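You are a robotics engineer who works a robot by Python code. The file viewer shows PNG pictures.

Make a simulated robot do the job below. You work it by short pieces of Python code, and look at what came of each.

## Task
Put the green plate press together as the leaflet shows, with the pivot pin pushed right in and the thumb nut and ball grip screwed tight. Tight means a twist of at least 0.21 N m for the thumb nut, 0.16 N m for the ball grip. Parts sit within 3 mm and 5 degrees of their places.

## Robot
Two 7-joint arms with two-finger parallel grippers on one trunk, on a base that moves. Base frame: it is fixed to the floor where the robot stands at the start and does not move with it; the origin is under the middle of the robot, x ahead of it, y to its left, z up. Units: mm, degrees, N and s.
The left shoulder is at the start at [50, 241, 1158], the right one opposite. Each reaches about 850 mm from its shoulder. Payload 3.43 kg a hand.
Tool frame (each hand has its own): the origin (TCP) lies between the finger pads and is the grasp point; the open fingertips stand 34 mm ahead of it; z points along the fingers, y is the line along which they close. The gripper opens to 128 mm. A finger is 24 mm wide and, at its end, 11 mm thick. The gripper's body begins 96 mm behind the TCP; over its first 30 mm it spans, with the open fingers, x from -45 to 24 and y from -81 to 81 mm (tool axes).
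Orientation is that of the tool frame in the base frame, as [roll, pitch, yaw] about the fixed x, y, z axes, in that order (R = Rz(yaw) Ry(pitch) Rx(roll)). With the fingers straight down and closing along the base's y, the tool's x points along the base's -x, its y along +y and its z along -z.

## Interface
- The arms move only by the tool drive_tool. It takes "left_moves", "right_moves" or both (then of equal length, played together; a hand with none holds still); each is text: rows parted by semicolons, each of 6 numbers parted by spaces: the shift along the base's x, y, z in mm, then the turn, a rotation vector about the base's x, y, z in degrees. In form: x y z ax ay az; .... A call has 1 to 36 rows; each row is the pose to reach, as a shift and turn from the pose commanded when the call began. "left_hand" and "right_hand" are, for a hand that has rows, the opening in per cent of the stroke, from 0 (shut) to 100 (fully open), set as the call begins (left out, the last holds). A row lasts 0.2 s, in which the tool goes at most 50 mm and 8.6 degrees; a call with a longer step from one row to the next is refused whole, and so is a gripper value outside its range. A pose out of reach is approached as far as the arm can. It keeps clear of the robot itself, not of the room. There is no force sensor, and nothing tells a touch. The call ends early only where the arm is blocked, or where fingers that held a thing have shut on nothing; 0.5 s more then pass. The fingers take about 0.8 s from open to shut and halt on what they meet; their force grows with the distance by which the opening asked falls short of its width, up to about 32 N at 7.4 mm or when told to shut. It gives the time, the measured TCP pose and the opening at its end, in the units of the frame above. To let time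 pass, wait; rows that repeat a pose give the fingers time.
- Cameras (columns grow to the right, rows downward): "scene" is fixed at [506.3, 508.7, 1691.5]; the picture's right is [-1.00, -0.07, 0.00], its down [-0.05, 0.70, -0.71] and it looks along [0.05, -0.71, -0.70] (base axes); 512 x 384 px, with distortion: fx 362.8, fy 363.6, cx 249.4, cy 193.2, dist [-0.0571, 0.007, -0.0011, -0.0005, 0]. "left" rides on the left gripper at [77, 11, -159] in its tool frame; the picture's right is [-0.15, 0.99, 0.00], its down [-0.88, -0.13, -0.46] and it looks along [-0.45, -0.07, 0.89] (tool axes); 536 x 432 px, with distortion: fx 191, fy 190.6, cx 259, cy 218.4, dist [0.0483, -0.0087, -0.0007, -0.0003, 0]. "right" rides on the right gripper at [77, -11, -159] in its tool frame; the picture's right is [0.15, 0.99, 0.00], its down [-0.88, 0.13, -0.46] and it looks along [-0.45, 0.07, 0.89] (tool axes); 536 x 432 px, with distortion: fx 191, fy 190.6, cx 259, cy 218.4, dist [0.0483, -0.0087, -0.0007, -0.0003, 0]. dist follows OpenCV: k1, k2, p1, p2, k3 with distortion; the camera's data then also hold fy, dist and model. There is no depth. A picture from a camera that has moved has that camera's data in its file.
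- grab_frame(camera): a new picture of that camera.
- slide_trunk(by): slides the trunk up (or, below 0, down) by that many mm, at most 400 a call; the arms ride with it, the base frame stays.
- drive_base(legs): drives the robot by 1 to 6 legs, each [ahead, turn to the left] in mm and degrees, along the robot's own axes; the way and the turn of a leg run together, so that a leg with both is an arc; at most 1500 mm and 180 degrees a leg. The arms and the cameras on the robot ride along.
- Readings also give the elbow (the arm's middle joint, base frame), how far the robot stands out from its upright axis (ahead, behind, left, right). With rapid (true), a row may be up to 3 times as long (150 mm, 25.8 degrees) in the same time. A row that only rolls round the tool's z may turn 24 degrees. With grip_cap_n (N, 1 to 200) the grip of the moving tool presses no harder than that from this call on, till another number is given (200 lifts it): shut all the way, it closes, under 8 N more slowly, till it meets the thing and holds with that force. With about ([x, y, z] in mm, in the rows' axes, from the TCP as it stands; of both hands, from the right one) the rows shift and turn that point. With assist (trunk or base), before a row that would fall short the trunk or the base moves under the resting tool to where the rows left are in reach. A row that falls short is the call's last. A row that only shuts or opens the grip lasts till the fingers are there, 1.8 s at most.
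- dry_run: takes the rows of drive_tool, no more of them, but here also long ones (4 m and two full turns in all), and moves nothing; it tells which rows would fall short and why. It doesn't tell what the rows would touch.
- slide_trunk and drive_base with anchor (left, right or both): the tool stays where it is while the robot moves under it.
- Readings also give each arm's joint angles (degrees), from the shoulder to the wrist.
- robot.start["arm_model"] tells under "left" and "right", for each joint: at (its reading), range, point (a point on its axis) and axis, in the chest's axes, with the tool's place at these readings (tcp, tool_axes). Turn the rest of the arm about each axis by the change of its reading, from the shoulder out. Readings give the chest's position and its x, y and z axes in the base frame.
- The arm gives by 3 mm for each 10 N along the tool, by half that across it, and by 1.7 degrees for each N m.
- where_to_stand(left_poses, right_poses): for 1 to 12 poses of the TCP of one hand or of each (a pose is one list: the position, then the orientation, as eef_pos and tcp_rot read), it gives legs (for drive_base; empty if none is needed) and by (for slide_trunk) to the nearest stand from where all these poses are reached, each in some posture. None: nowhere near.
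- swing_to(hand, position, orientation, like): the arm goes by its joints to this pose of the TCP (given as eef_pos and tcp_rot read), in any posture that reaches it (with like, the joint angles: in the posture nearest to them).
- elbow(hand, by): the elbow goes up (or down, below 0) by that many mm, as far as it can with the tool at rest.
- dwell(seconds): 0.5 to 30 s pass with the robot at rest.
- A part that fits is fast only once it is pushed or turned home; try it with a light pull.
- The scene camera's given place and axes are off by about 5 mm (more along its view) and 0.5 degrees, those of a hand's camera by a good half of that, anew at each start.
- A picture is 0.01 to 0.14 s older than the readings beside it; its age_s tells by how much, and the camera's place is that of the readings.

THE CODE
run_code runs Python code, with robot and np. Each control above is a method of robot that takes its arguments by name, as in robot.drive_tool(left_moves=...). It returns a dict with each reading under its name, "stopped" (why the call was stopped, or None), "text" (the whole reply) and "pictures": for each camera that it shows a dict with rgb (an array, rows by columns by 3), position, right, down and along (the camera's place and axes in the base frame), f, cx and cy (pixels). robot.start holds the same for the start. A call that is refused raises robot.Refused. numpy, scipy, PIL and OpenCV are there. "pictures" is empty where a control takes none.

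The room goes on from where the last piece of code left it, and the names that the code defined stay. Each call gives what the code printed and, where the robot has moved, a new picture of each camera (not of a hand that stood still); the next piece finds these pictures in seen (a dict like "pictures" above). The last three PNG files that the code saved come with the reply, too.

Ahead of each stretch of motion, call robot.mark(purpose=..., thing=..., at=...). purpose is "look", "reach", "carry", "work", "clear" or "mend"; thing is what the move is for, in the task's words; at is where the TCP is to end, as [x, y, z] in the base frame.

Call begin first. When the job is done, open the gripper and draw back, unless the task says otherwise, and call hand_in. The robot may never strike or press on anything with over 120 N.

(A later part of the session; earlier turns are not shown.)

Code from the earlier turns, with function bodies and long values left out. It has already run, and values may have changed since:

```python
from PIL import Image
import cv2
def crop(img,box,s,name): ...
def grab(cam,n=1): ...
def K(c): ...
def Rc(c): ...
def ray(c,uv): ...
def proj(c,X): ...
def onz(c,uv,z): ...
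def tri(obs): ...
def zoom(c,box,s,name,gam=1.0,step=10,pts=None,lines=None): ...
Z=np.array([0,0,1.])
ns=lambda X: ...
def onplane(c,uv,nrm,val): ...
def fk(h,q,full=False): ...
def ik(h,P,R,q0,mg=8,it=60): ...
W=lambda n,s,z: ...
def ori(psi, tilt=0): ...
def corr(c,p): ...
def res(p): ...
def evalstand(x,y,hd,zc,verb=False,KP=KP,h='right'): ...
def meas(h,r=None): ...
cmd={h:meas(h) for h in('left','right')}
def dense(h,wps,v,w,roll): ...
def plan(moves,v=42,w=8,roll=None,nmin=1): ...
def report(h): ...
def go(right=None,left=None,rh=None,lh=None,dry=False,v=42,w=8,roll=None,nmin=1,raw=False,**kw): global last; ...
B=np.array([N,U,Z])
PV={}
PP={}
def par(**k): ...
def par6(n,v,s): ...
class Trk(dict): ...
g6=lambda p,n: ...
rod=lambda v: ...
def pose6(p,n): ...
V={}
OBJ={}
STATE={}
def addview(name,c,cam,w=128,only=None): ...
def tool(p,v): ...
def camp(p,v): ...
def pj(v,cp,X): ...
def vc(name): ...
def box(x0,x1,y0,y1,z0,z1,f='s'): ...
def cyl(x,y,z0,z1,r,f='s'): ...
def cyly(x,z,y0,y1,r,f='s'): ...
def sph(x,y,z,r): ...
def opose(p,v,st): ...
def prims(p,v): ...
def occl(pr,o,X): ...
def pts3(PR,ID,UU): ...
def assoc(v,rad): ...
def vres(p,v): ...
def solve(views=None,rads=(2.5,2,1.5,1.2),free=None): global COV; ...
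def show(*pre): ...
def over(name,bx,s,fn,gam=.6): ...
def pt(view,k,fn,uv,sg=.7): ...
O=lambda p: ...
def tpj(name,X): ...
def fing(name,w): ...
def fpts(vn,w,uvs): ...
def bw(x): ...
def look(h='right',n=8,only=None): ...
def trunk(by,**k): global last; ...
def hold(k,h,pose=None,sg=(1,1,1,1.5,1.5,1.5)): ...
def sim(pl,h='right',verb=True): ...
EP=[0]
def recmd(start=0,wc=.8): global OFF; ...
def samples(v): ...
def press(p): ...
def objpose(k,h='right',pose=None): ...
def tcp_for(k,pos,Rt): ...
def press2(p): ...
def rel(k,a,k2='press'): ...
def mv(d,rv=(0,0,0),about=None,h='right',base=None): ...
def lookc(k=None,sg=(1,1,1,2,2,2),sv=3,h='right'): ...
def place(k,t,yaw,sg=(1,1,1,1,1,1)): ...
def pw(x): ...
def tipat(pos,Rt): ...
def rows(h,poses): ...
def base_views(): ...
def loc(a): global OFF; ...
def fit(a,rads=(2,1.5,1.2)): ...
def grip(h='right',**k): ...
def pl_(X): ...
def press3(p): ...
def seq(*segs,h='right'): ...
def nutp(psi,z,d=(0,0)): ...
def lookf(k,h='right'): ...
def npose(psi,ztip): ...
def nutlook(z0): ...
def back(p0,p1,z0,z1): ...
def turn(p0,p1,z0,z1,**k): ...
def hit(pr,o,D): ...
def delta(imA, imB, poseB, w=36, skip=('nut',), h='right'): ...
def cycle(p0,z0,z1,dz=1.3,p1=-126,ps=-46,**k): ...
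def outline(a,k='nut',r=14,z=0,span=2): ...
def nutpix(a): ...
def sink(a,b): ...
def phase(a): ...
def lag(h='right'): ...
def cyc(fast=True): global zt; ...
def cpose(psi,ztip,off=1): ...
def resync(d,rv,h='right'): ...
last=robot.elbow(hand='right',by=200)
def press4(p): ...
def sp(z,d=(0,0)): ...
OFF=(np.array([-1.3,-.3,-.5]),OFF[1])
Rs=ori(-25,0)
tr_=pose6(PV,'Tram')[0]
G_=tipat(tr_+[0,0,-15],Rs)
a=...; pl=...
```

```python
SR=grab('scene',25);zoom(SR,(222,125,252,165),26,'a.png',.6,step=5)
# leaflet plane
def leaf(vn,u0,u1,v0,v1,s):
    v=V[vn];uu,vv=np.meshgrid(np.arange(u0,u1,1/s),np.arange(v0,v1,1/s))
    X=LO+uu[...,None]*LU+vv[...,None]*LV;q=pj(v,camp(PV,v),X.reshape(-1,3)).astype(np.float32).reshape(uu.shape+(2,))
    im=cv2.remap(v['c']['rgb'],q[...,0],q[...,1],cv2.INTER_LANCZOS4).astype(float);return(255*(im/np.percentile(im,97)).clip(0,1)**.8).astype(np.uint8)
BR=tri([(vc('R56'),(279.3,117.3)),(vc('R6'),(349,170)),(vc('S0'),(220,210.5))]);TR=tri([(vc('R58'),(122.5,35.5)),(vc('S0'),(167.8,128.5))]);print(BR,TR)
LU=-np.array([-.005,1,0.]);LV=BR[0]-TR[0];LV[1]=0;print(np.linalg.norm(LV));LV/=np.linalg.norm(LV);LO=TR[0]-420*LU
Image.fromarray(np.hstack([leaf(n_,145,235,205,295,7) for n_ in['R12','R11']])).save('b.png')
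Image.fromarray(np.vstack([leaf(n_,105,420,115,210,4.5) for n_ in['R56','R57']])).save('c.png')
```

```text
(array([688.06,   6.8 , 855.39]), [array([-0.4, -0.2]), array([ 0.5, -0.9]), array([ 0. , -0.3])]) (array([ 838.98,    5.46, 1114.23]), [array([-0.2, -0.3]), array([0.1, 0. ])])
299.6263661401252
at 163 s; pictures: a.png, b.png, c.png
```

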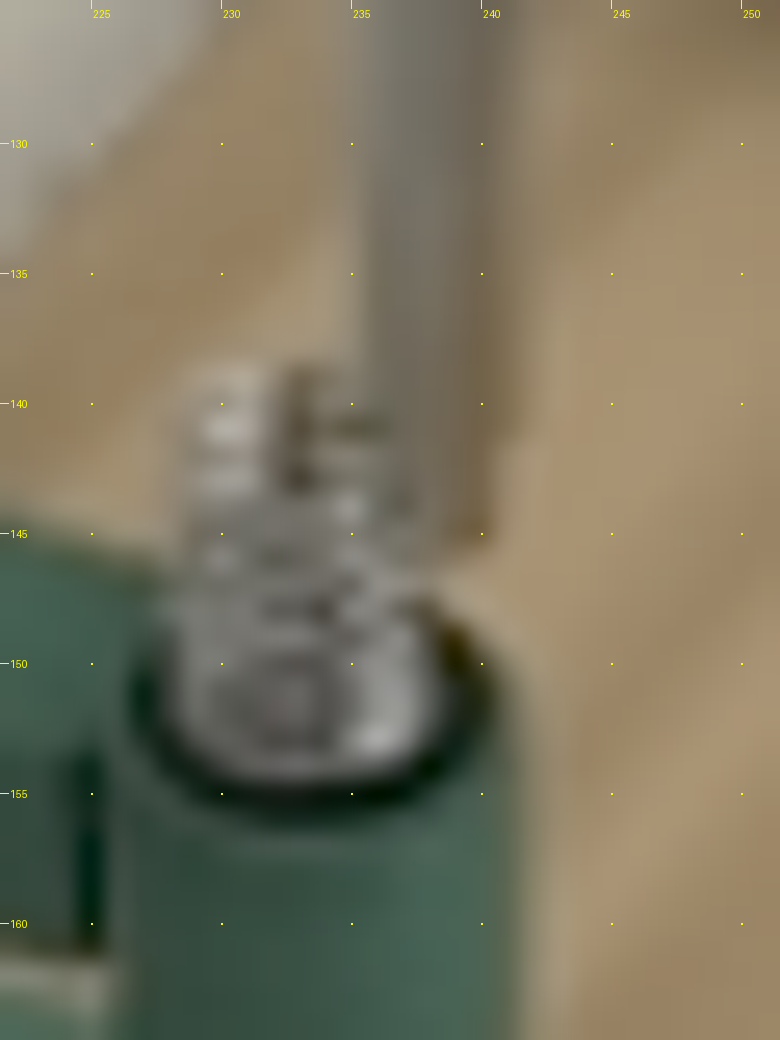

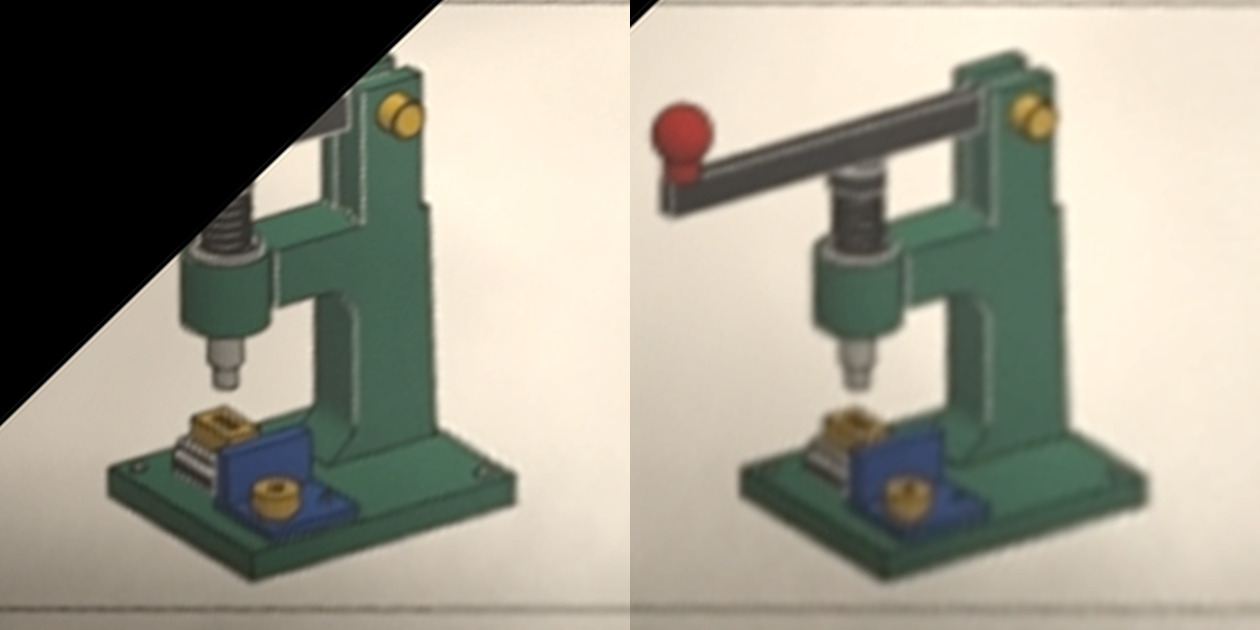

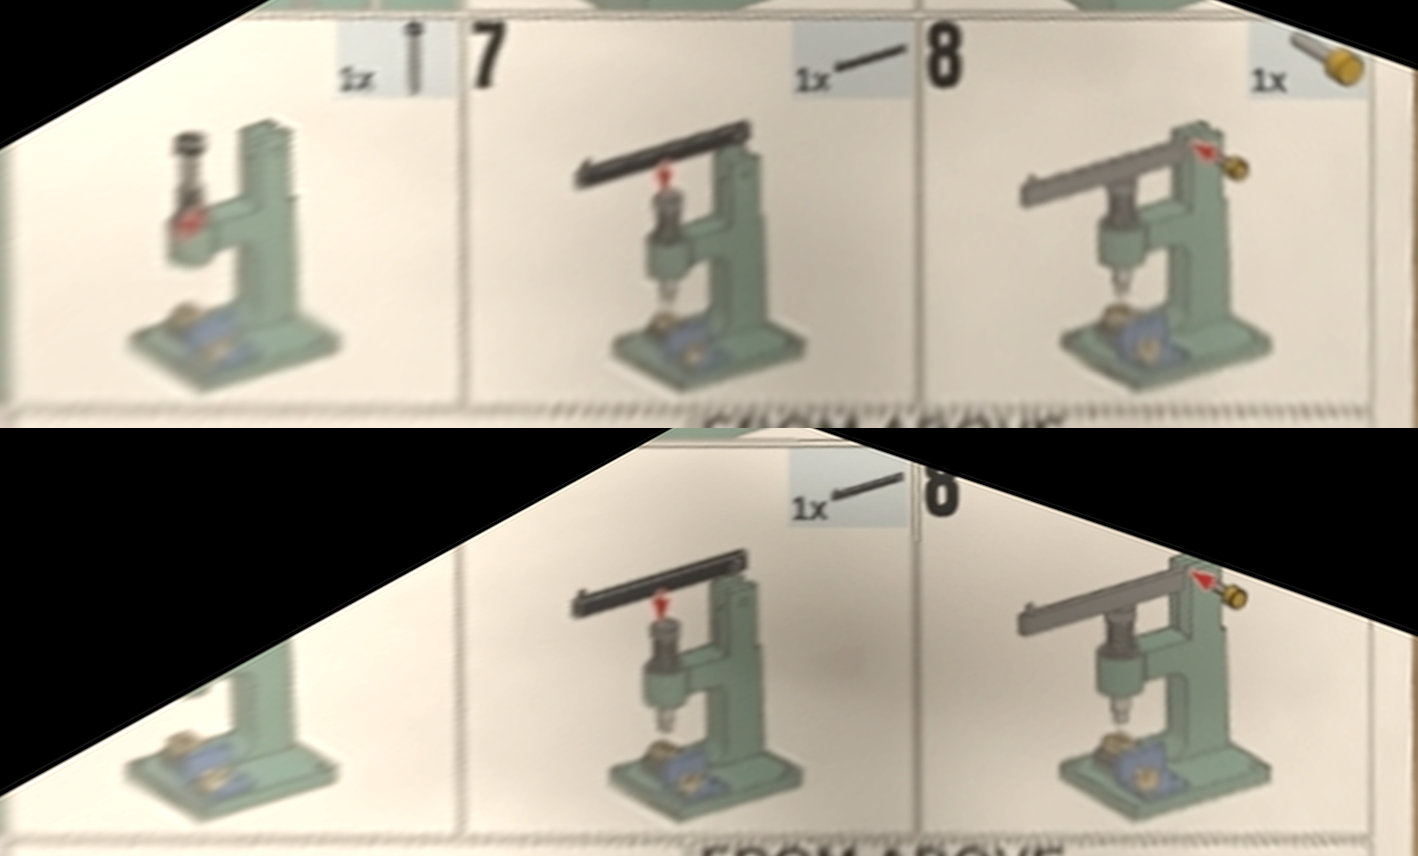

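```python
def opose(p,v,st):
    t,R=pose6(p,st[0])
    if len(st)>1:
        if v['cam']!=st[1]:
            if st[1] not in v.get('link',{}):return None
            v=V[v['link'][st[1]]]
        tp,tR=tool(p,v);return tp+tR@st[2]@t,tR@st[2]@R
    return t,R
par(r_L=(123,3),r_L2=(137.5,1),r_r2=(6.5,1))
OBJ['ram']=lambda p:[cyl(0,0,-p['r_h'],0,p['r_R']),cyl(0,0,-p['r_L'],-p['r_h'],p['r_r']),cyl(0,0,-p['r_L2'],-p['r_L'],p['r_r2'])]
v=addview('S58',SR,'scene',only=['ram']);v['link']={'right':'R58'};v['mask']=[(220,60,255,113)]
PV['Hramb_4']=0;PV['Hramb_3']=0
solve(base_views(),rads=(1.5,1.5,1.2));loc(a);show('Hramb','r_');rel('ram',a)
def rampose(z,d=(0,0)):
    st=STATE['ram'];t,R=objpose('ram');ax=rod(OFF[1])@R[:,2];Rt=rod(bw(np.degrees(np.cross(ax,Z))))@cmd['right'][1]
    return tcp_for('ram',pw([d[0],d[1],z]),Rt)
go(right=[rampose(324),rampose(318),rampose(290)],v=14)
a,x=lookf('ram');print('shoulder',x[0]+rod(x[1])@[0,0,-123]);over(a,(215,140,305,235),9,'a.png');over('S58',(222,100,252,165),14,'b.png')
```

```text
{'R51': (762, 0.08), 'R52': (852, 0.15), 'R53': (1221, 0.19), 'R54': (885, 0.17), 'R56': (931, 0.19), 'R57': (1211, 0.16), 'R58': (735, 0.18), 'S58': (38, 0.45)}
loc [-1.14 -0.52  0.18] [0.07 0.02 0.16]
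Hramb _0=0.47(0.3) _1=-0.19(0.2) _2=-18.97(0.4) _3=-0.05(0.2) _4=-0.17(0.3)
r_ R=16.82(0.1) h=12.79(0.1) r=9.95(0.0) L=123.61(2.6) L2=137.50(1.0) r2=6.50(1.0)
ram in press [-28.35  19.82 328.44] [-0.   -0.14 -0.1 ]
right cmd [ 691.7   -97.27 1177.4 ] meas-cmd [-1.69 -2.31  0.  ] rot 0.18 -0.23 0.20 w 33.3 q [ 130.   62. -108.   93.  -71.  107.   77.] chest 1220.1 t 164.9
R59 camtool-cmd [-2.64 -1.13 -0.51]
{'R59': (488, 0.17)}
loc [-1.39 -0.48 -0.07] [ 0.07 -0.16  0.16]
ram in press [ -0.2    0.06 289.75] [-0.01 -0.19 -0.11]
shoulder [  0.2    0.04 166.75]
at 165 s; pictures: scene, right, a.png, b.png
```

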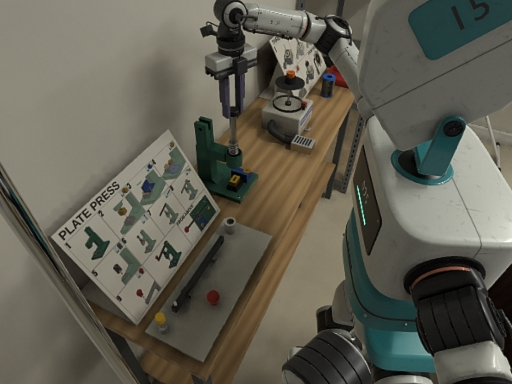

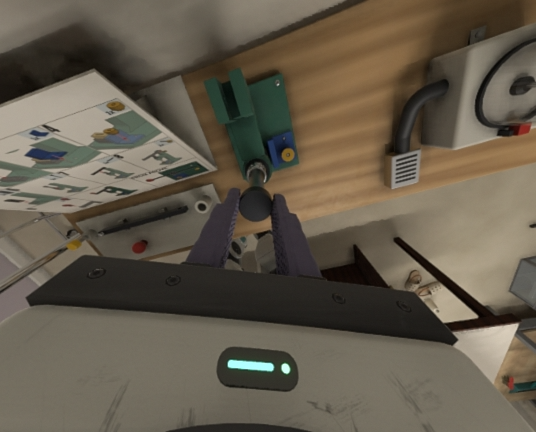

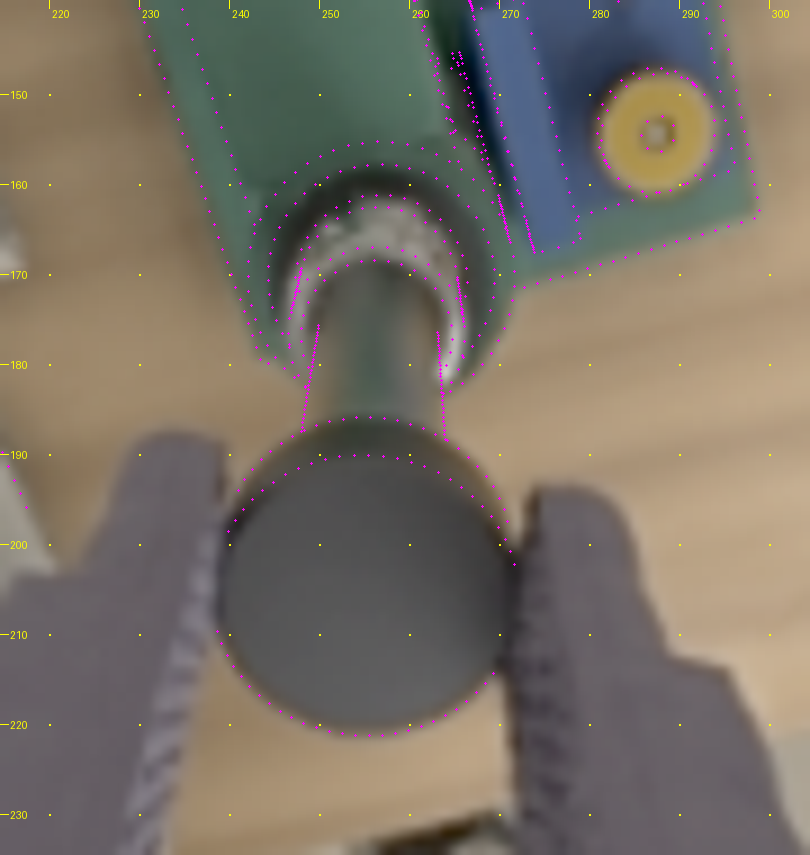

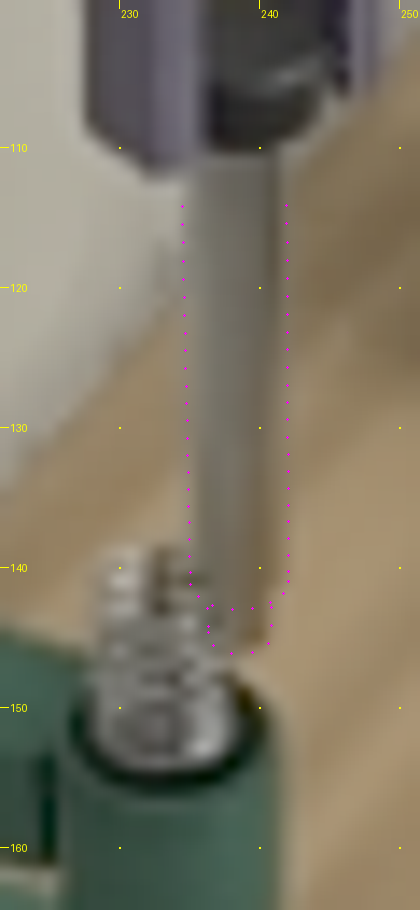

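```python
go(right=[mv([0,0,-z]) for z in(11,20,25,28,31,33)],raw=True)
a=lookc('ram',sg=(.5,.5,1,.3,.3,.01))
```

```text
right cmd [ 691.7   -97.27 1144.4 ] meas-cmd [-0.57 -0.25 -0.1 ] rot 0.12 0.13 0.20 w 33.3 q [ 127.   65. -108.   96.  -73.  104.   78.] chest 1220.1 t 166.3
R60 camtool-cmd [-1.15 -0.89  0.68]
{'R60': (677, 0.17)}
tool-cmd [-0.02 -0.37  0.87] [0.1  0.11 0.13]
slip [ 0.04 -0.02  0.1  -0.    0.01 -0.  ]
ram in press [ -0.27  -0.32 257.71] [ 0.02  0.09 -0.13]
at 166 s; pictures: scene, right
```

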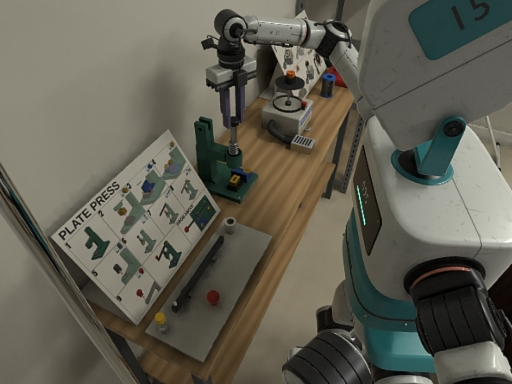

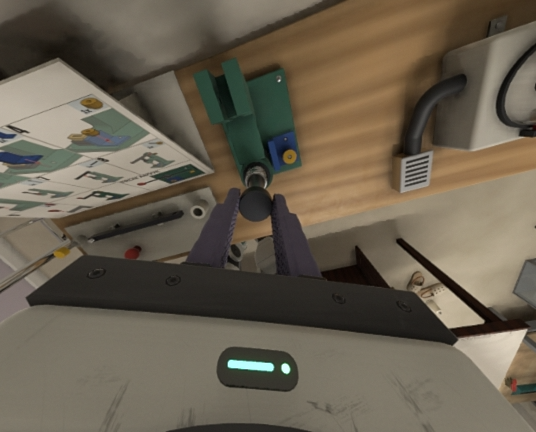

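```python
go(right=[mv([0,0,-18])],v=6)
if lag()[0][2]<2:
    go(right=[mv([0,0,-z]) for z in(10,20,30,38,43,46,48)],raw=True)
a=lookc('ram',sg=(.5,.5,1,.3,.3,.01))
zoom(grab('scene',10),(190,100,270,200),9,'b.png',.6)
zoom(V['R5']['c'],(380,170,440,210),18,'a.png',.45,step=5)
zoom(V['R4']['c'],(280,160,330,200),18,'c.png',.45,step=5)
```

```text
right cmd [ 691.7   -97.27 1126.4 ] meas-cmd [-0.11 -1.15  0.1 ] rot 0.08 0.26 0.00 w 33.3 q [ 125.   65. -109.   98.  -74.  101.   78.] chest 1220.1 t 167.2
right cmd [ 691.7   -97.27 1078.4 ] meas-cmd [-0.61 -1.24  3.7 ] rot -0.01 0.08 0.20 w 33.3 q [ 122.   67. -112.  101.  -77.   95.   78.] chest 1221.1 t 168.8
R61 camtool-cmd [-0.97 -0.41  4.83]
{'R61': (852, 0.18)}
tool-cmd [-0.11  0.06  4.15] [0.02 0.04 0.11]
slip [-0.03  0.04  0.03  0.    0.01  0.  ]
ram in press [ -0.37   0.13 195.03] [-0.05  0.03 -0.15]
at 169 s; pictures: scene, right, b.png, a.png, c.png
```

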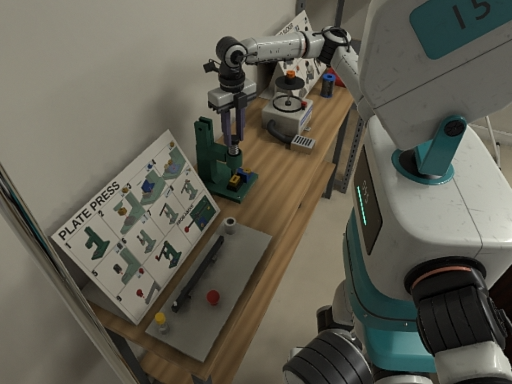

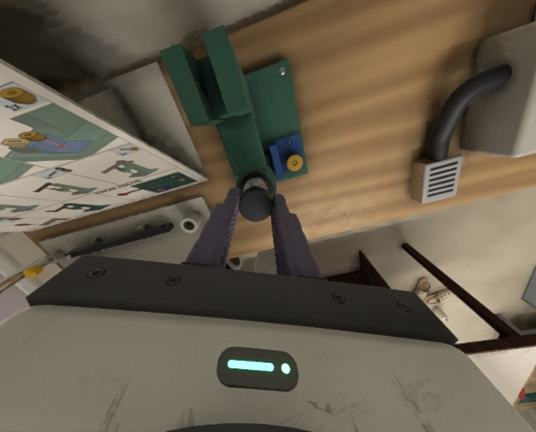

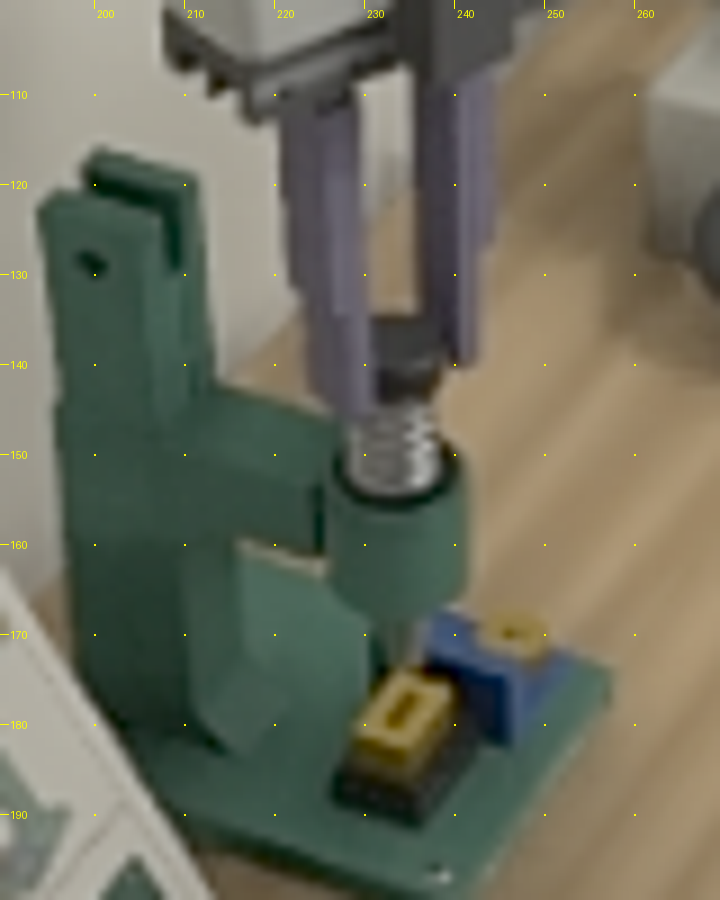

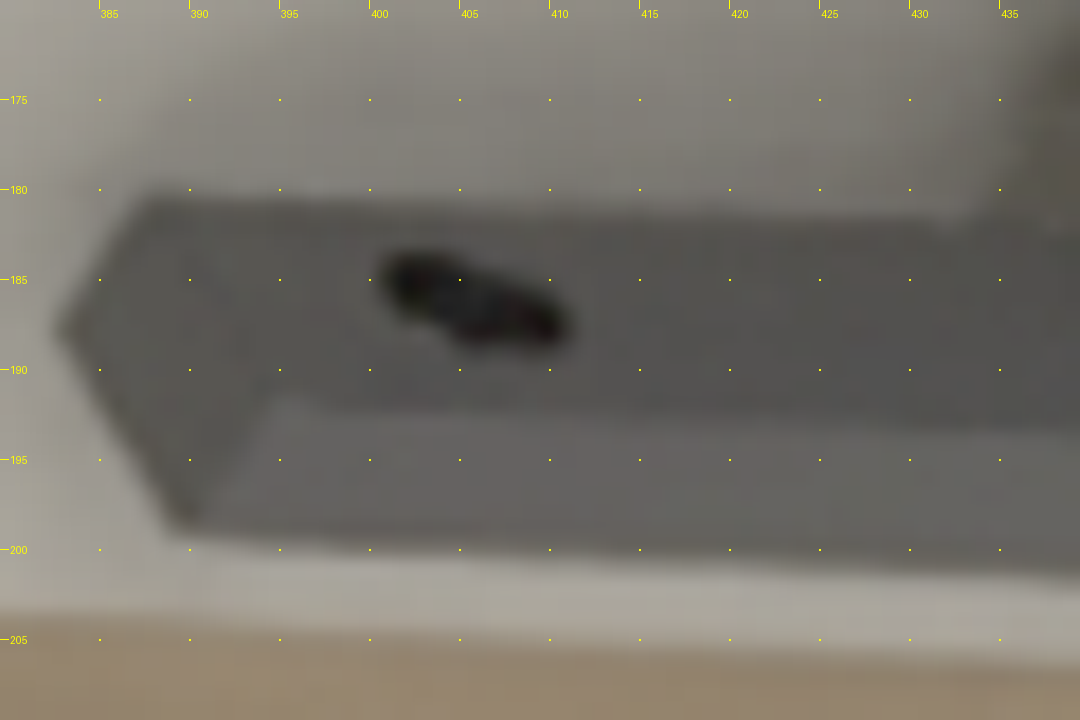

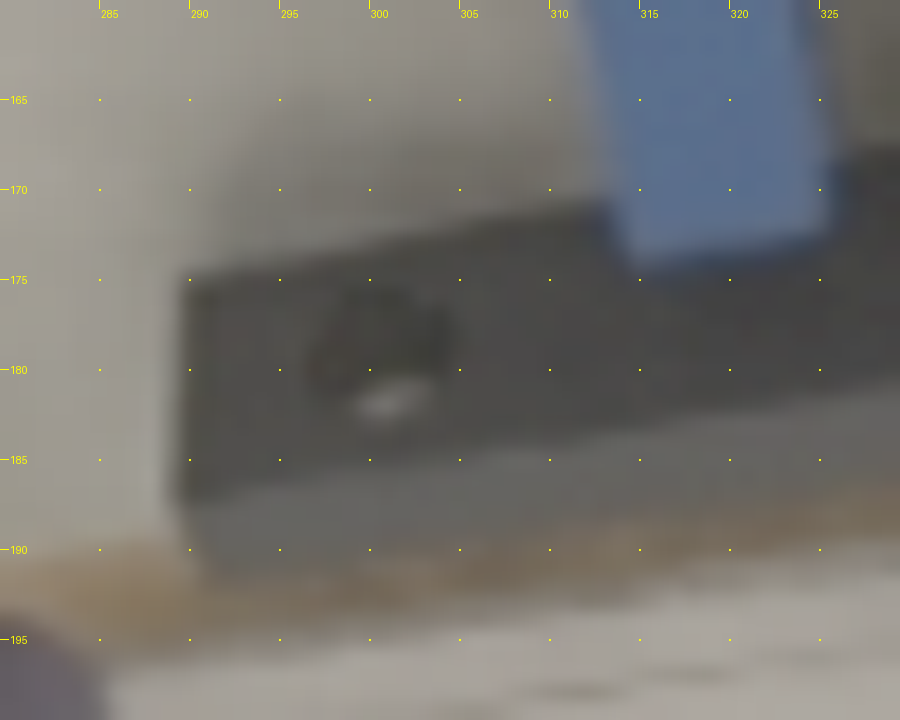

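```python
PV['Tlever_2']+=-2;PV['l_z0']+=2;PV['l_z1']=11;PP['l_z1']=(11,2);PP['l_z0']=(-11,2);PP['l_x1']=(15,3);PP['l_sx']=(-220,5)
X=onplane(vc('R5'),(405.7,186.3),np.array([1,0,0.]),PV['Tlever_0']-PV['l_w']);print(X,pose6(PV,'Tlever')[0])
d_=X[1]-PV['Tlever_1'];PV['Tlever_1']+=d_
for k in('x0','x1','sx'):PV['l_'+k]+=d_
OBJ['lever']=lambda p:[box(p['l_x0'],p['l_x1'],-p['l_w'],p['l_w'],p['l_z0'],p['l_z1']),cyl(p['l_sx'],0,p['l_z1'],p['l_z1']+p['l_sh'],p['l_sr']),cyly(0,0,p['l_w'],p['l_w'],p['l_hr'],'h'),cyly(0,0,-p['l_w'],-p['l_w'],p['l_hr'],'h')]
pt('R5','lever',lambda p:(0,-p['l_w'],0),(405.7,186.3),.4);pt('R4','lever',lambda p:(0,-p['l_w'],0),(300.6,179.2),.5)
solve(base_views(),rads=(1.5,1.2));show('Tlever','l_','p_h','p_k')
tl,Rl=pose6(PV,'Tlever');OFF=(np.array([-1,-.4,0]),OFF[1])
for tilt in(0,15,-15):
    RL=ori(PV['Tlever_5'],tilt);RL2=ori(PV['Tpress_5'],tilt);gl=tl+Rl@[-107,0,-5]
    _=go(right=[mv([0,0,35]),tipat([630,110,1040],ori(-70,tilt)),tipat(gl+[0,0,55],RL),tipat(gl,RL)],dry=True);sim({'right':_['right'][-4:]})
```

```text
[614.5  131.69 879.3 ] [620.33 131.32 879.18]
{'R52': (850, 0.15), 'R53': (1207, 0.19), 'R54': (874, 0.18), 'R56': (926, 0.17), 'R57': (1155, 0.17), 'R58': (735, 0.17), 'S58': (37, 0.55), 'R59': (485, 0.16)}
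Tlever _0=620.31(0.2) _1=131.65(0.3) _2=879.60(0.4) _5=-89.75(0.0)
l_ x0=-229.70(0.3) x1=15.69(0.3) w=5.83(0.0) z0=-10.87(0.3) z1=10.59(0.3) hr=5.25(0.2) sx=-220.08(0.4) sr=4.35(0.2) sh=5.79(0.5)
p_h x=99.84(0.6) z=207.53(0.6) r=4.56(0.3)
p_k 0=80.22(0.1) 1=119.43(0.2) w=19.92(0.1) i=6.63(0.0) h=224.05(0.4)
12 rows every row is in reach
[ 110.   22. -113.   92.  -71.   75.  167.] 0.0 elbow [ 580. -102. 1314.] d 454
[ 107.   16. -114.   86.  -72.   73.  172.] 0.0 elbow [ 581.  -68. 1300.] d 473
[ 111.    7. -127.   82.  -61.   62.  171.] 0.0 elbow [ 564.  -24. 1321.] d 488
[ 107.    5. -130.   80.  -63.   58.  172.] 0.0 elbow [ 568.  -14. 1298.] d 493
13 rows every row is in reach
[ 109.   34. -113.  100.  -72.   61.  164.] 0.0 elbow [ 579. -164. 1301.] d 422
[ 107.   28. -115.   97.  -75.   57.  172.] 0.0 elbow [ 585. -133. 1294.] d 432
[ 113.   18. -131.   95.  -64.   43.  172.] 0.0 elbow [ 574.  -85. 1328.] d 442
[ 110.   16. -134.   93.  -66.   38.  172.] 0.001 elbow [ 578.  -71. 1312.] d 448
13 rows every row is in reach
[ 108.    8. -114.   78.  -71.   88.  168.] 0.0 elbow [ 569.  -26. 1307.] d 499
[ 104.    2. -115.   69.  -71.   88.  170.] 0.0 elbow [ 563.    7. 1286.] d 524
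[  99.   -2. -116.   63.  -71.   86.  171.] 0.0 elbow [ 557.   28. 1263.] d 541
[  95.   -3. -118.   61.  -73.   83.  171.] 0.0 elbow [ 557.   34. 1240.] d 546
at 169 s; pictures: scene
```

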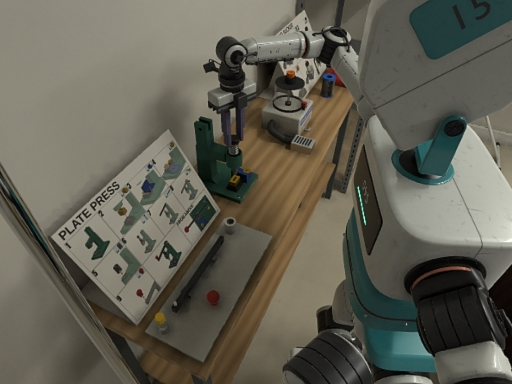

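```python
robot.mark(purpose='clear',thing='ram',at=list(mv([0,0,35])[0]))
go(right=[mv([0,0,3.5])],rh=46)
place('ram',pw([0,0,195]),0,sg=(.5,.5,1,.3,.3,.01))
RL=ori(PV['Tlever_5'],0)
robot.mark(purpose='reach',thing='lever',at=list(tipat(gl,RL)[0]))
go(right=seq(([mv([0,0,30])],dict(v=16)),([tipat([670,-40,1080],ori(-37)),tipat([630,150,1000],ori(-74)),tipat(gl+[0,0,55],RL)],{})),raw=True)
a=look();fit(a);show('Tlever','l_','Pram');print(ns(np.array(last['right_elbow'])));over(a,(200,60,340,260),5,'a.png')
```

```text
right cmd [ 691.7   -97.27 1081.9 ] meas-cmd [-2.11 -0.97 -0.4 ] rot 0.03 0.17 0.20 w 46.3 q [ 122.   67. -112.  101.  -77.   95.   78.] chest 1220.8 t 169.5
right cmd [620.85 239.05 963.61] meas-cmd [-0.8  -0.01 -0.11] rot 0.40 0.00 -0.05 w 46.3 q [ 112.    8. -125.   83.  -62.   63.  172.] chest 1220.2 t 172.5
R62 camtool-cmd [-1.49  0.5  -0.76]
{'R62': (628, 0.13)}
{'R53': (1211, 0.19), 'R54': (872, 0.18), 'R56': (906, 0.18), 'R57': (1147, 0.15), 'R58': (734, 0.17), 'S58': (37, 0.45), 'R59': (487, 0.17), 'R62': (612, 0.09)}
loc [-2.01  0.01 -0.21] [ 0.26 -0.   -0.08]
Tlever _0=620.36(0.2) _1=131.66(0.3) _2=879.59(0.4) _5=-89.76(0.0)
l_ x0=-229.70(0.3) x1=15.74(0.3) w=5.83(0.0) z0=-10.86(0.3) z1=10.60(0.3) hr=5.29(0.2) sx=-220.11(0.4) sr=4.37(0.2) sh=5.65(0.5)
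Pram 61_0=690.94(0.5) 61_1=-98.06(0.5) 61_2=1063.60(1.0) 61_3=0.00(0.3) 61_4=0.00(0.3)
[ 566.25  -29.31 1324.2 ]
at 173 s; pictures: scene, right, a.png
```

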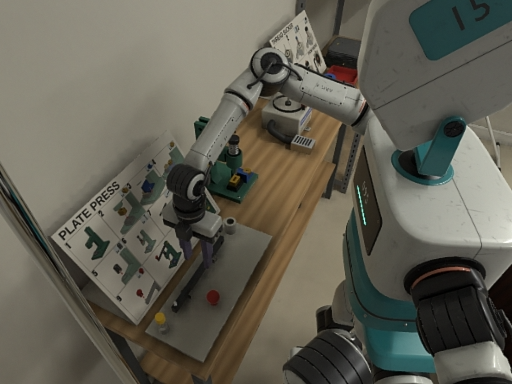

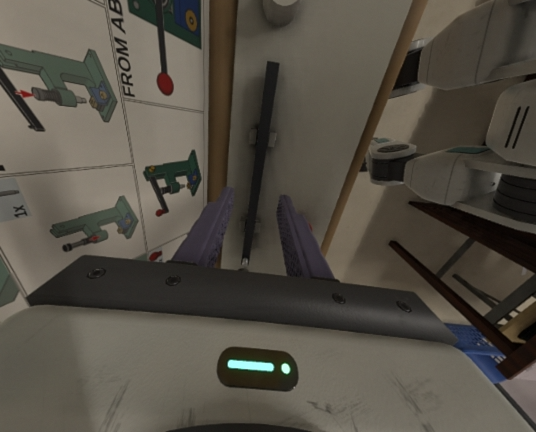

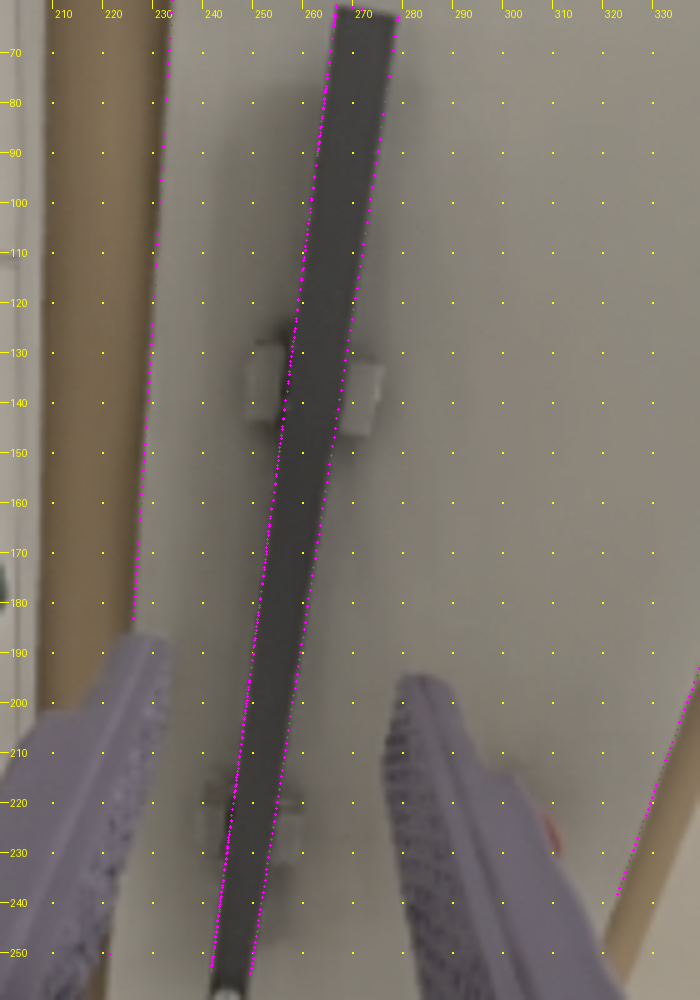

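```python
tl,Rl=pose6(PV,'Tlever');gl=tl+Rl@[-107,0,-6];OFF=(np.array([-1.6,0,-.2]),OFF[1])
go(right=[tipat(gl,RL)],rh=28,v=19)
grip()
hold('lever','right',(cmd['right'][0]+bw(OFF[0]),RL),sg=(.7,1.5,.5,.5,.4,.5))
a=look();fit(a);show('Hlever')
def levp(x,y,z):
    t,R=objpose('lever');Q=pose6(PV,'Tpress')[1]@(rod(OFF[1])@R).T;Rt=B.T@Q@B@cmd['right'][1]
    st=STATE['lever'];t,_=pose6(PV,st[0]);return(bw(pw([x,y,z])-OFF[0]-rod(OFF[1])@B@Rt@st[2]@t),Rt)
if 8<last['right_width']<14:
    RL2=ori(PV['Tpress_5'],0)
    pl=seq(([mv([0,0,26])],dict(v=9)),([tipat([630,130,1020],ori(-62)),tipat([660,0,1125],ori(-28)),tipat([684,-98,1114],RL2)],dict(v=36,w=7)))
    go(right=pl,raw=True,dry=True)
    robot.mark(purpose='carry',thing='lever',at=list(tipat([684,-98,1070],RL2)[0]))
    go(right=pl,raw=True)
    st=STATE['lever'];par6('Hleverb',g6(PV,st[0]),(.3,.5,1,.3,.5,.3));STATE['lever']=('Hleverb',)+st[1:]
    a=look();sa=look('scene',12,only=['lever']);V[sa]['link']={'right':a};V[sa]['mask']=[(226,60,243,140)]
    fit(a);show('Hlever','Pram','p_k');rel('lever',a);over(a,(220,40,330,200),7,'a.png');over(sa,(185,90,290,160),11,'b.png')
```

```text
right cmd [621.51 238.66 907.79] meas-cmd [-2.22  0.94  1.51] rot 0.30 0.00 -0.15 w 28.5 q [ 107.    6. -130.   81.  -63.   57.  173.] chest 1221.0 t 173.6
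right cmd [621.51 238.66 907.79] meas-cmd [-2.    0.92  1.51] rot 0.30 0.10 -0.05 w 11.5 q [ 107.    6. -130.   81.  -63.   57.  172.] chest 1220.9 t 175.2
R63 camtool-cmd [-1.45  0.59  1.22]
{'R63': (560, 0.12)}
{'R54': (874, 0.18), 'R56': (923, 0.18), 'R57': (1146, 0.16), 'R58': (734, 0.17), 'S58': (37, 0.44), 'R59': (491, 0.16), 'R62': (613, 0.09), 'R63': (560, 0.08)}
loc [-1.53  0.21  0.56] [ 0.24  0.05 -0.07]
Hlever 62_0=107.28(0.3) 62_1=0.03(0.1) 62_2=-27.99(0.5) 62_3=-0.18(0.3) 62_4=-0.02(0.4) 62_5=0.18(0.1)
17 rows every row is in reach
right cmd [ 685.53  -98.21 1147.44] meas-cmd [-0.57 -0.58  0.06] rot 0.20 0.30 -0.05 w 11.5 q [ 135.   64. -118.   97.  -70.  100.   52.] chest 1220.8 t 179.2
R64 camtool-cmd [-0.57 -0.68  0.14]
{'R64': (752, 0.14)}
{'R57': (1142, 0.16), 'R58': (735, 0.17), 'S58': (37, 0.51), 'R59': (484, 0.17), 'R62': (612, 0.09), 'R63': (560, 0.08), 'R64': (746, 0.18), 'S65': (57, 0.09)}
loc [-0.9  -1.01 -0.14] [0.27 0.22 0.01]
Hlever 62_0=107.22(0.3) 62_1=0.03(0.1) 62_2=-27.99(0.5) 62_3=-0.17(0.3) 62_4=-0.02(0.4) 62_5=0.19(0.1) b_0=107.31(0.2) b_1=-0.27(0.1) b_2=-28.07(0.7) b_3=-0.21(0.3) b_4=-0.31(0.3) b_5=0.04(0.1)
Pram 61_0=690.87(0.4) 61_1=-97.76(0.3) 61_2=1063.69(0.9) 61_3=0.00(0.3) 61_4=0.00(0.3)
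p_k 0=80.26(0.1) 1=119.59(0.2) w=19.93(0.1) i=6.64(0.0) h=224.00(0.4)
lever in press [100.88  -1.27 250.28] [ 0.06 -0.09  0.05]
at 179 s; pictures: scene, right, a.png, b.png
```

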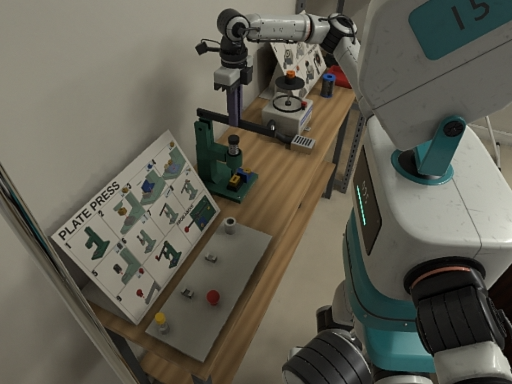

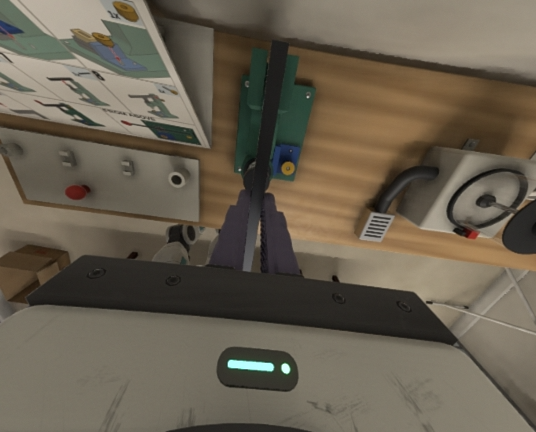

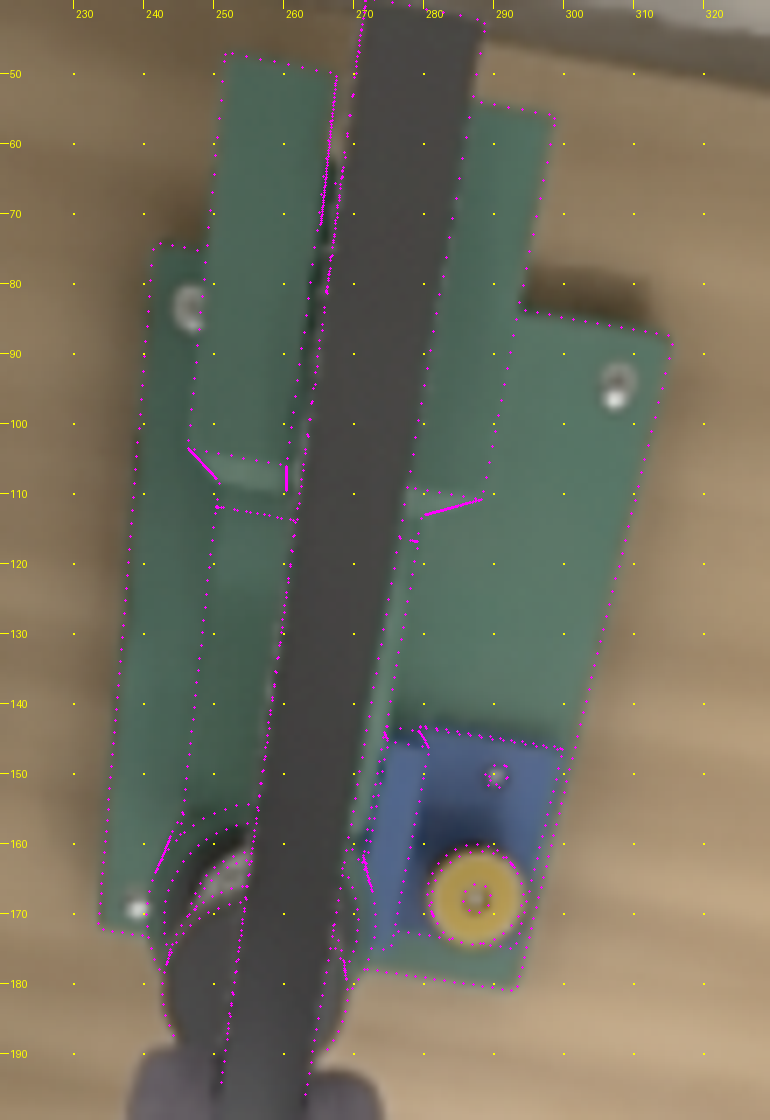

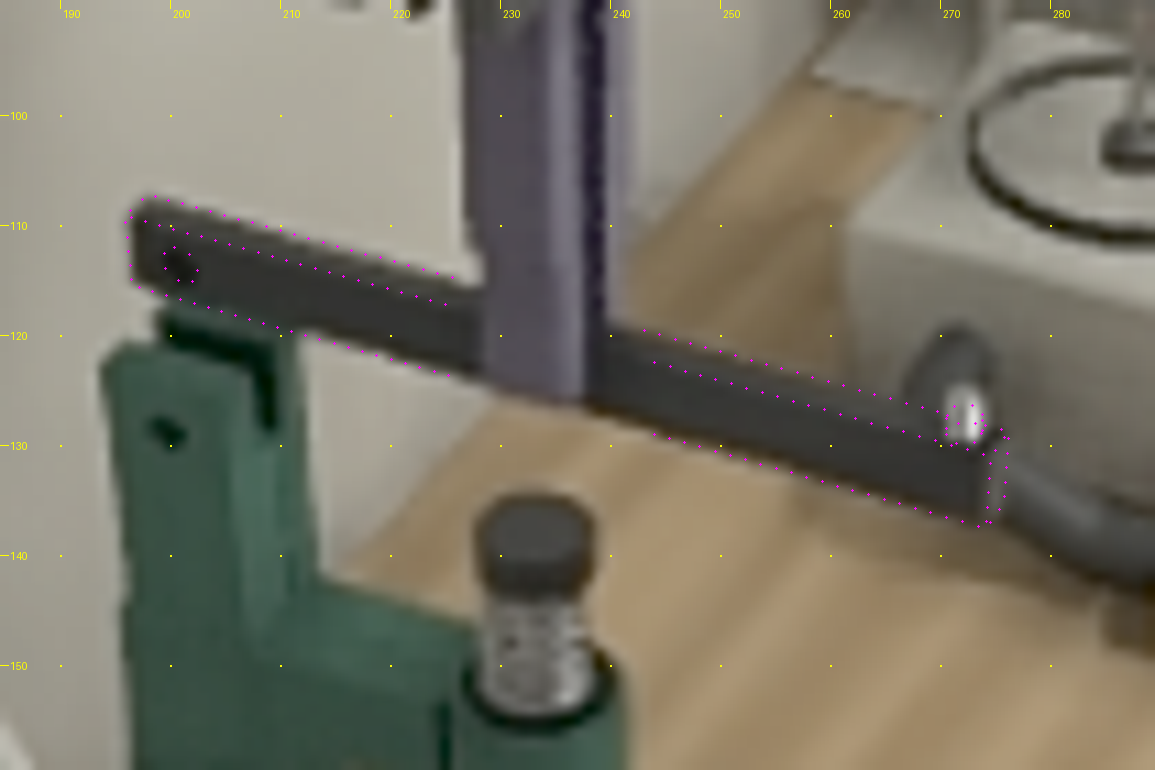

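```python
go(right=[levp(99.95,0,237.5)],v=7)
a,x=lookf('lever')
if abs(x[0][1])<.9:
    go(right=[levp(99.95,0,236),levp(99.95,0,229)],v=3)
    a=lookc('lever',sg=(.3,.3,.5,.3,1,.3))
over(a,(220,30,330,200),6,'a.png')
```

```text
right cmd [ 684.65  -96.82 1134.82] meas-cmd [-0.34 -0.29 -1.82] rot 0.26 0.21 -0.00 w 11.5 q [ 136.   64. -121.   99.  -70.   98.   52.] chest 1219.2 t 180.1
R66 camtool-cmd [-0.42 -0.38 -0.93]
{'R66': (773, 0.18)}
loc [-0.39 -0.88 -0.88] [ 0.26  0.22 -0.02]
lever in press [100.47   0.07 236.76] [-0.01 -0.   -0.02]
right cmd [ 684.13  -96.94 1127.06] meas-cmd [-0.72 -1.71 -1.86] rot 0.36 0.21 -0.13 w 11.5 q [ 135.   65. -121.  100.  -70.   97.   52.] chest 1219.2 t 181.1
R67 camtool-cmd [-0.3  -1.73 -0.84]
{'R67': (785, 0.17)}
tool-cmd [-0.29  0.08  0.28] [ 0.35  0.1  -0.07]
slip [ 0.01 -0.03 -0.   -0.03 -0.04 -0.05]
lever in press [ 99.73  -0.01 229.49] [ 0.06 -0.15 -0.1 ]
at 181 s; pictures: scene, right, a.png
```

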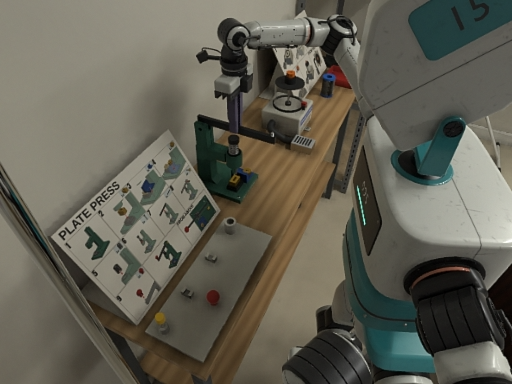

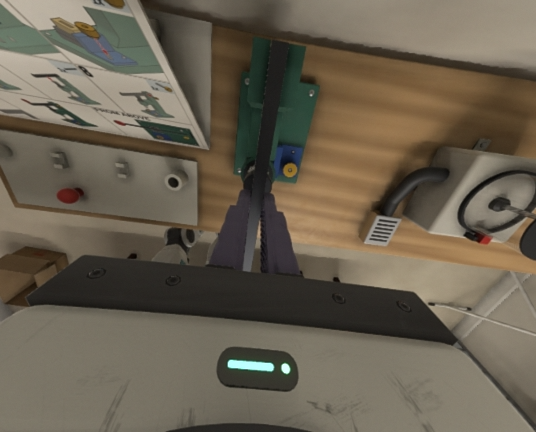

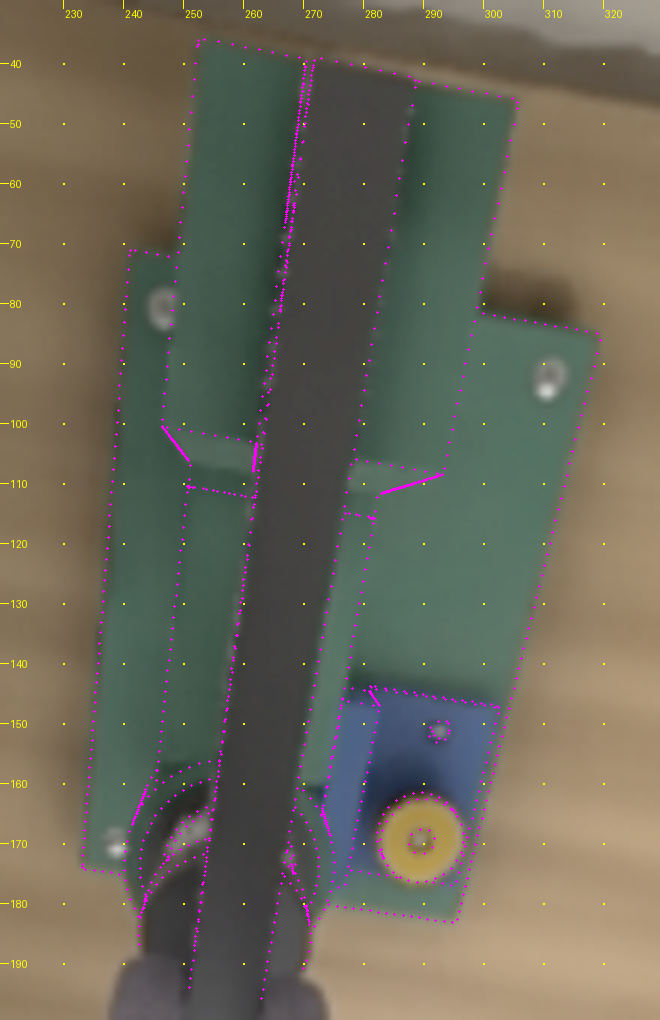

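```python
go(right=[mv([.2,0,-20])],v=7)
a,x=lookf('lever')
go(right=[mv([99.95-x[0][0],0,-1.5]),mv([99.95-x[0][0],0,205-x[0][2]])],raw=True)
a=lookc('lever',sg=(.3,.3,.5,.3,1,.3))
over(a,(220,5,335,200),6,'a.png')
```

```text
right cmd [ 684.33  -96.94 1107.06] meas-cmd [-0.01  0.05 -0.36] rot 0.36 0.21 -0.13 w 11.5 q [ 133.   66. -122.  101.  -72.   95.   53.] chest 1219.2 t 182.1
R68 camtool-cmd [-1.67 -0.43  0.93]
{'R68': (780, 0.18)}
loc [-0.4  -0.8   0.07] [ 0.25  0.15 -0.05]
lever in press [100.19  -0.01 210.08] [-0.04 -0.11 -0.07]
right cmd [ 684.09  -96.94 1101.98] meas-cmd [-1.09 -1.22  2.82] rot 0.26 0.21 -0.13 w 11.5 q [ 133.   66. -122.  101.  -72.   95.   53.] chest 1219.4 t 182.8
R69 camtool-cmd [-0.14 -0.23  2.97]
{'R69': (806, 0.18)}
tool-cmd [-0.99  0.21  2.13] [ 0.29  0.09 -0.05]
slip [-0.    0.01 -0.   -0.    0.11 -0.01]
lever in press [ 98.99   0.23 207.24] [-0.   -0.06 -0.08]
at 183 s; pictures: scene, right, a.png
```

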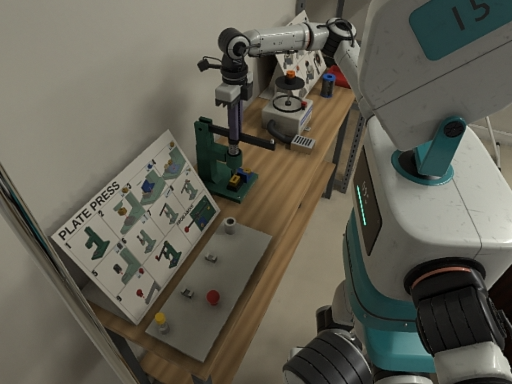

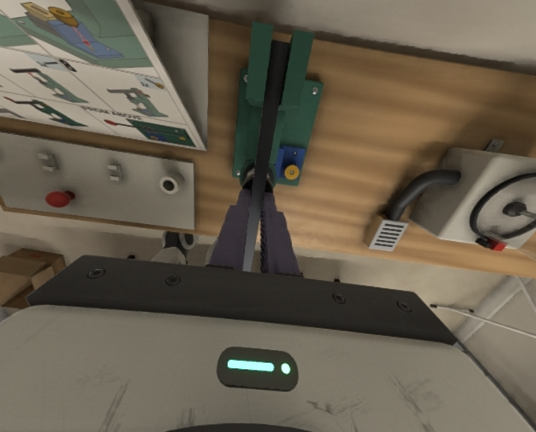

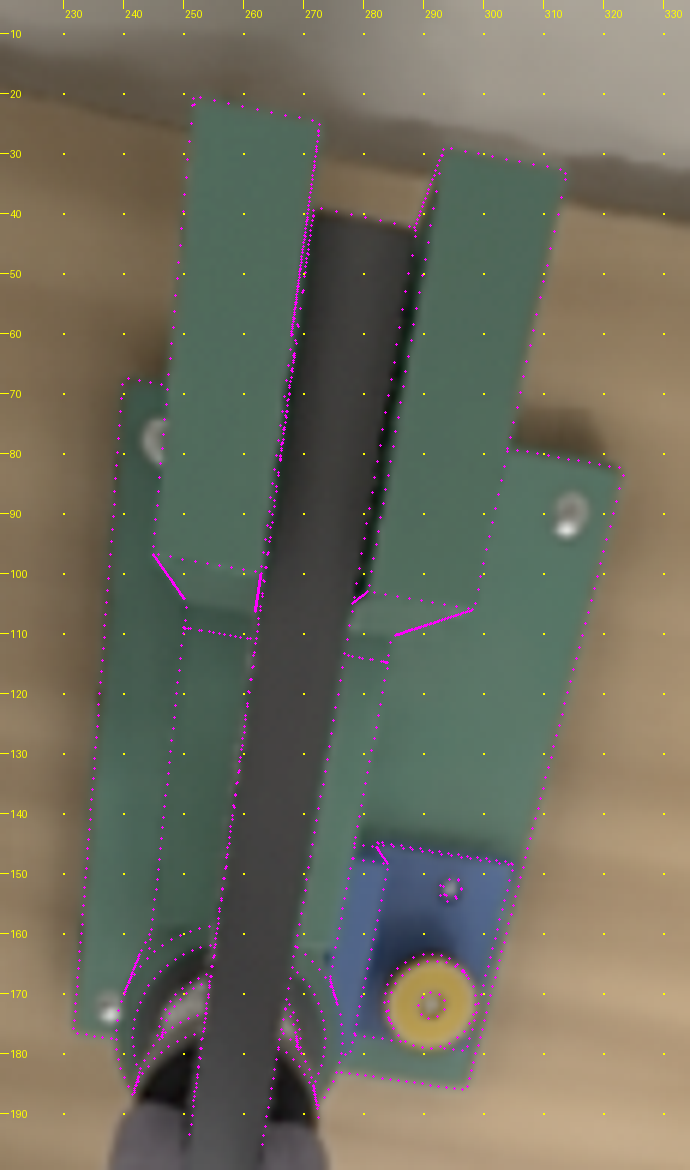

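```python
go(right=[mv([.6,0,2.1])])
a=lookc('lever',sg=(.1,.1,.1,.1,.5,.1));x=rel('lever',a)
```

```text
right cmd [ 684.69  -96.94 1104.08] meas-cmd [-1.6  -1.19  0.72] rot 0.26 0.31 -0.13 w 11.5 q [ 133.   66. -122.  101.  -72.   95.   53.] chest 1219.2 t 183.2
R70 camtool-cmd [-0.61 -0.23  0.91]
{'R70': (812, 0.18)}
tool-cmd [-1.48  0.27 -0.13] [ 0.23  0.12 -0.05]
slip [-0.   -0.01 -0.   -0.    0.    0.  ]
lever in press [ 99.08   0.26 207.02] [-0.06 -0.02 -0.08]
lever in press [ 99.08   0.26 207.02] [-0.06 -0.02 -0.08]
at 183 s; pictures: scene
```

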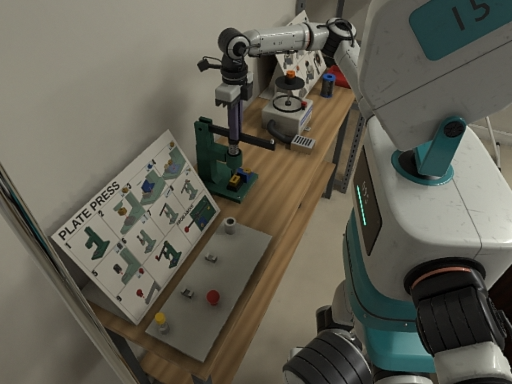

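```python
go(right=[mv([.5,0,.8])])
a=lookc('lever',sg=(.1,.1,.1,.1,.5,.1))
```

```text
right cmd [ 685.19  -96.94 1104.88] meas-cmd [-0.77 -0.45 -1.18] rot 0.26 0.31 -0.13 w 11.5 q [ 133.   66. -122.  101.  -72.   95.   53.] chest 1219.1 t 183.7
R71 camtool-cmd [-0.56 -0.03 -1.22]
{'R71': (802, 0.17)}
tool-cmd [-1.41  0.2  -0.92] [ 0.25  0.23 -0.08]
slip [ 0.   -0.    0.   -0.    0.01  0.  ]
lever in press [ 99.59   0.14 206.81] [-0.04  0.11 -0.11]
at 184 s; pictures: scene
```

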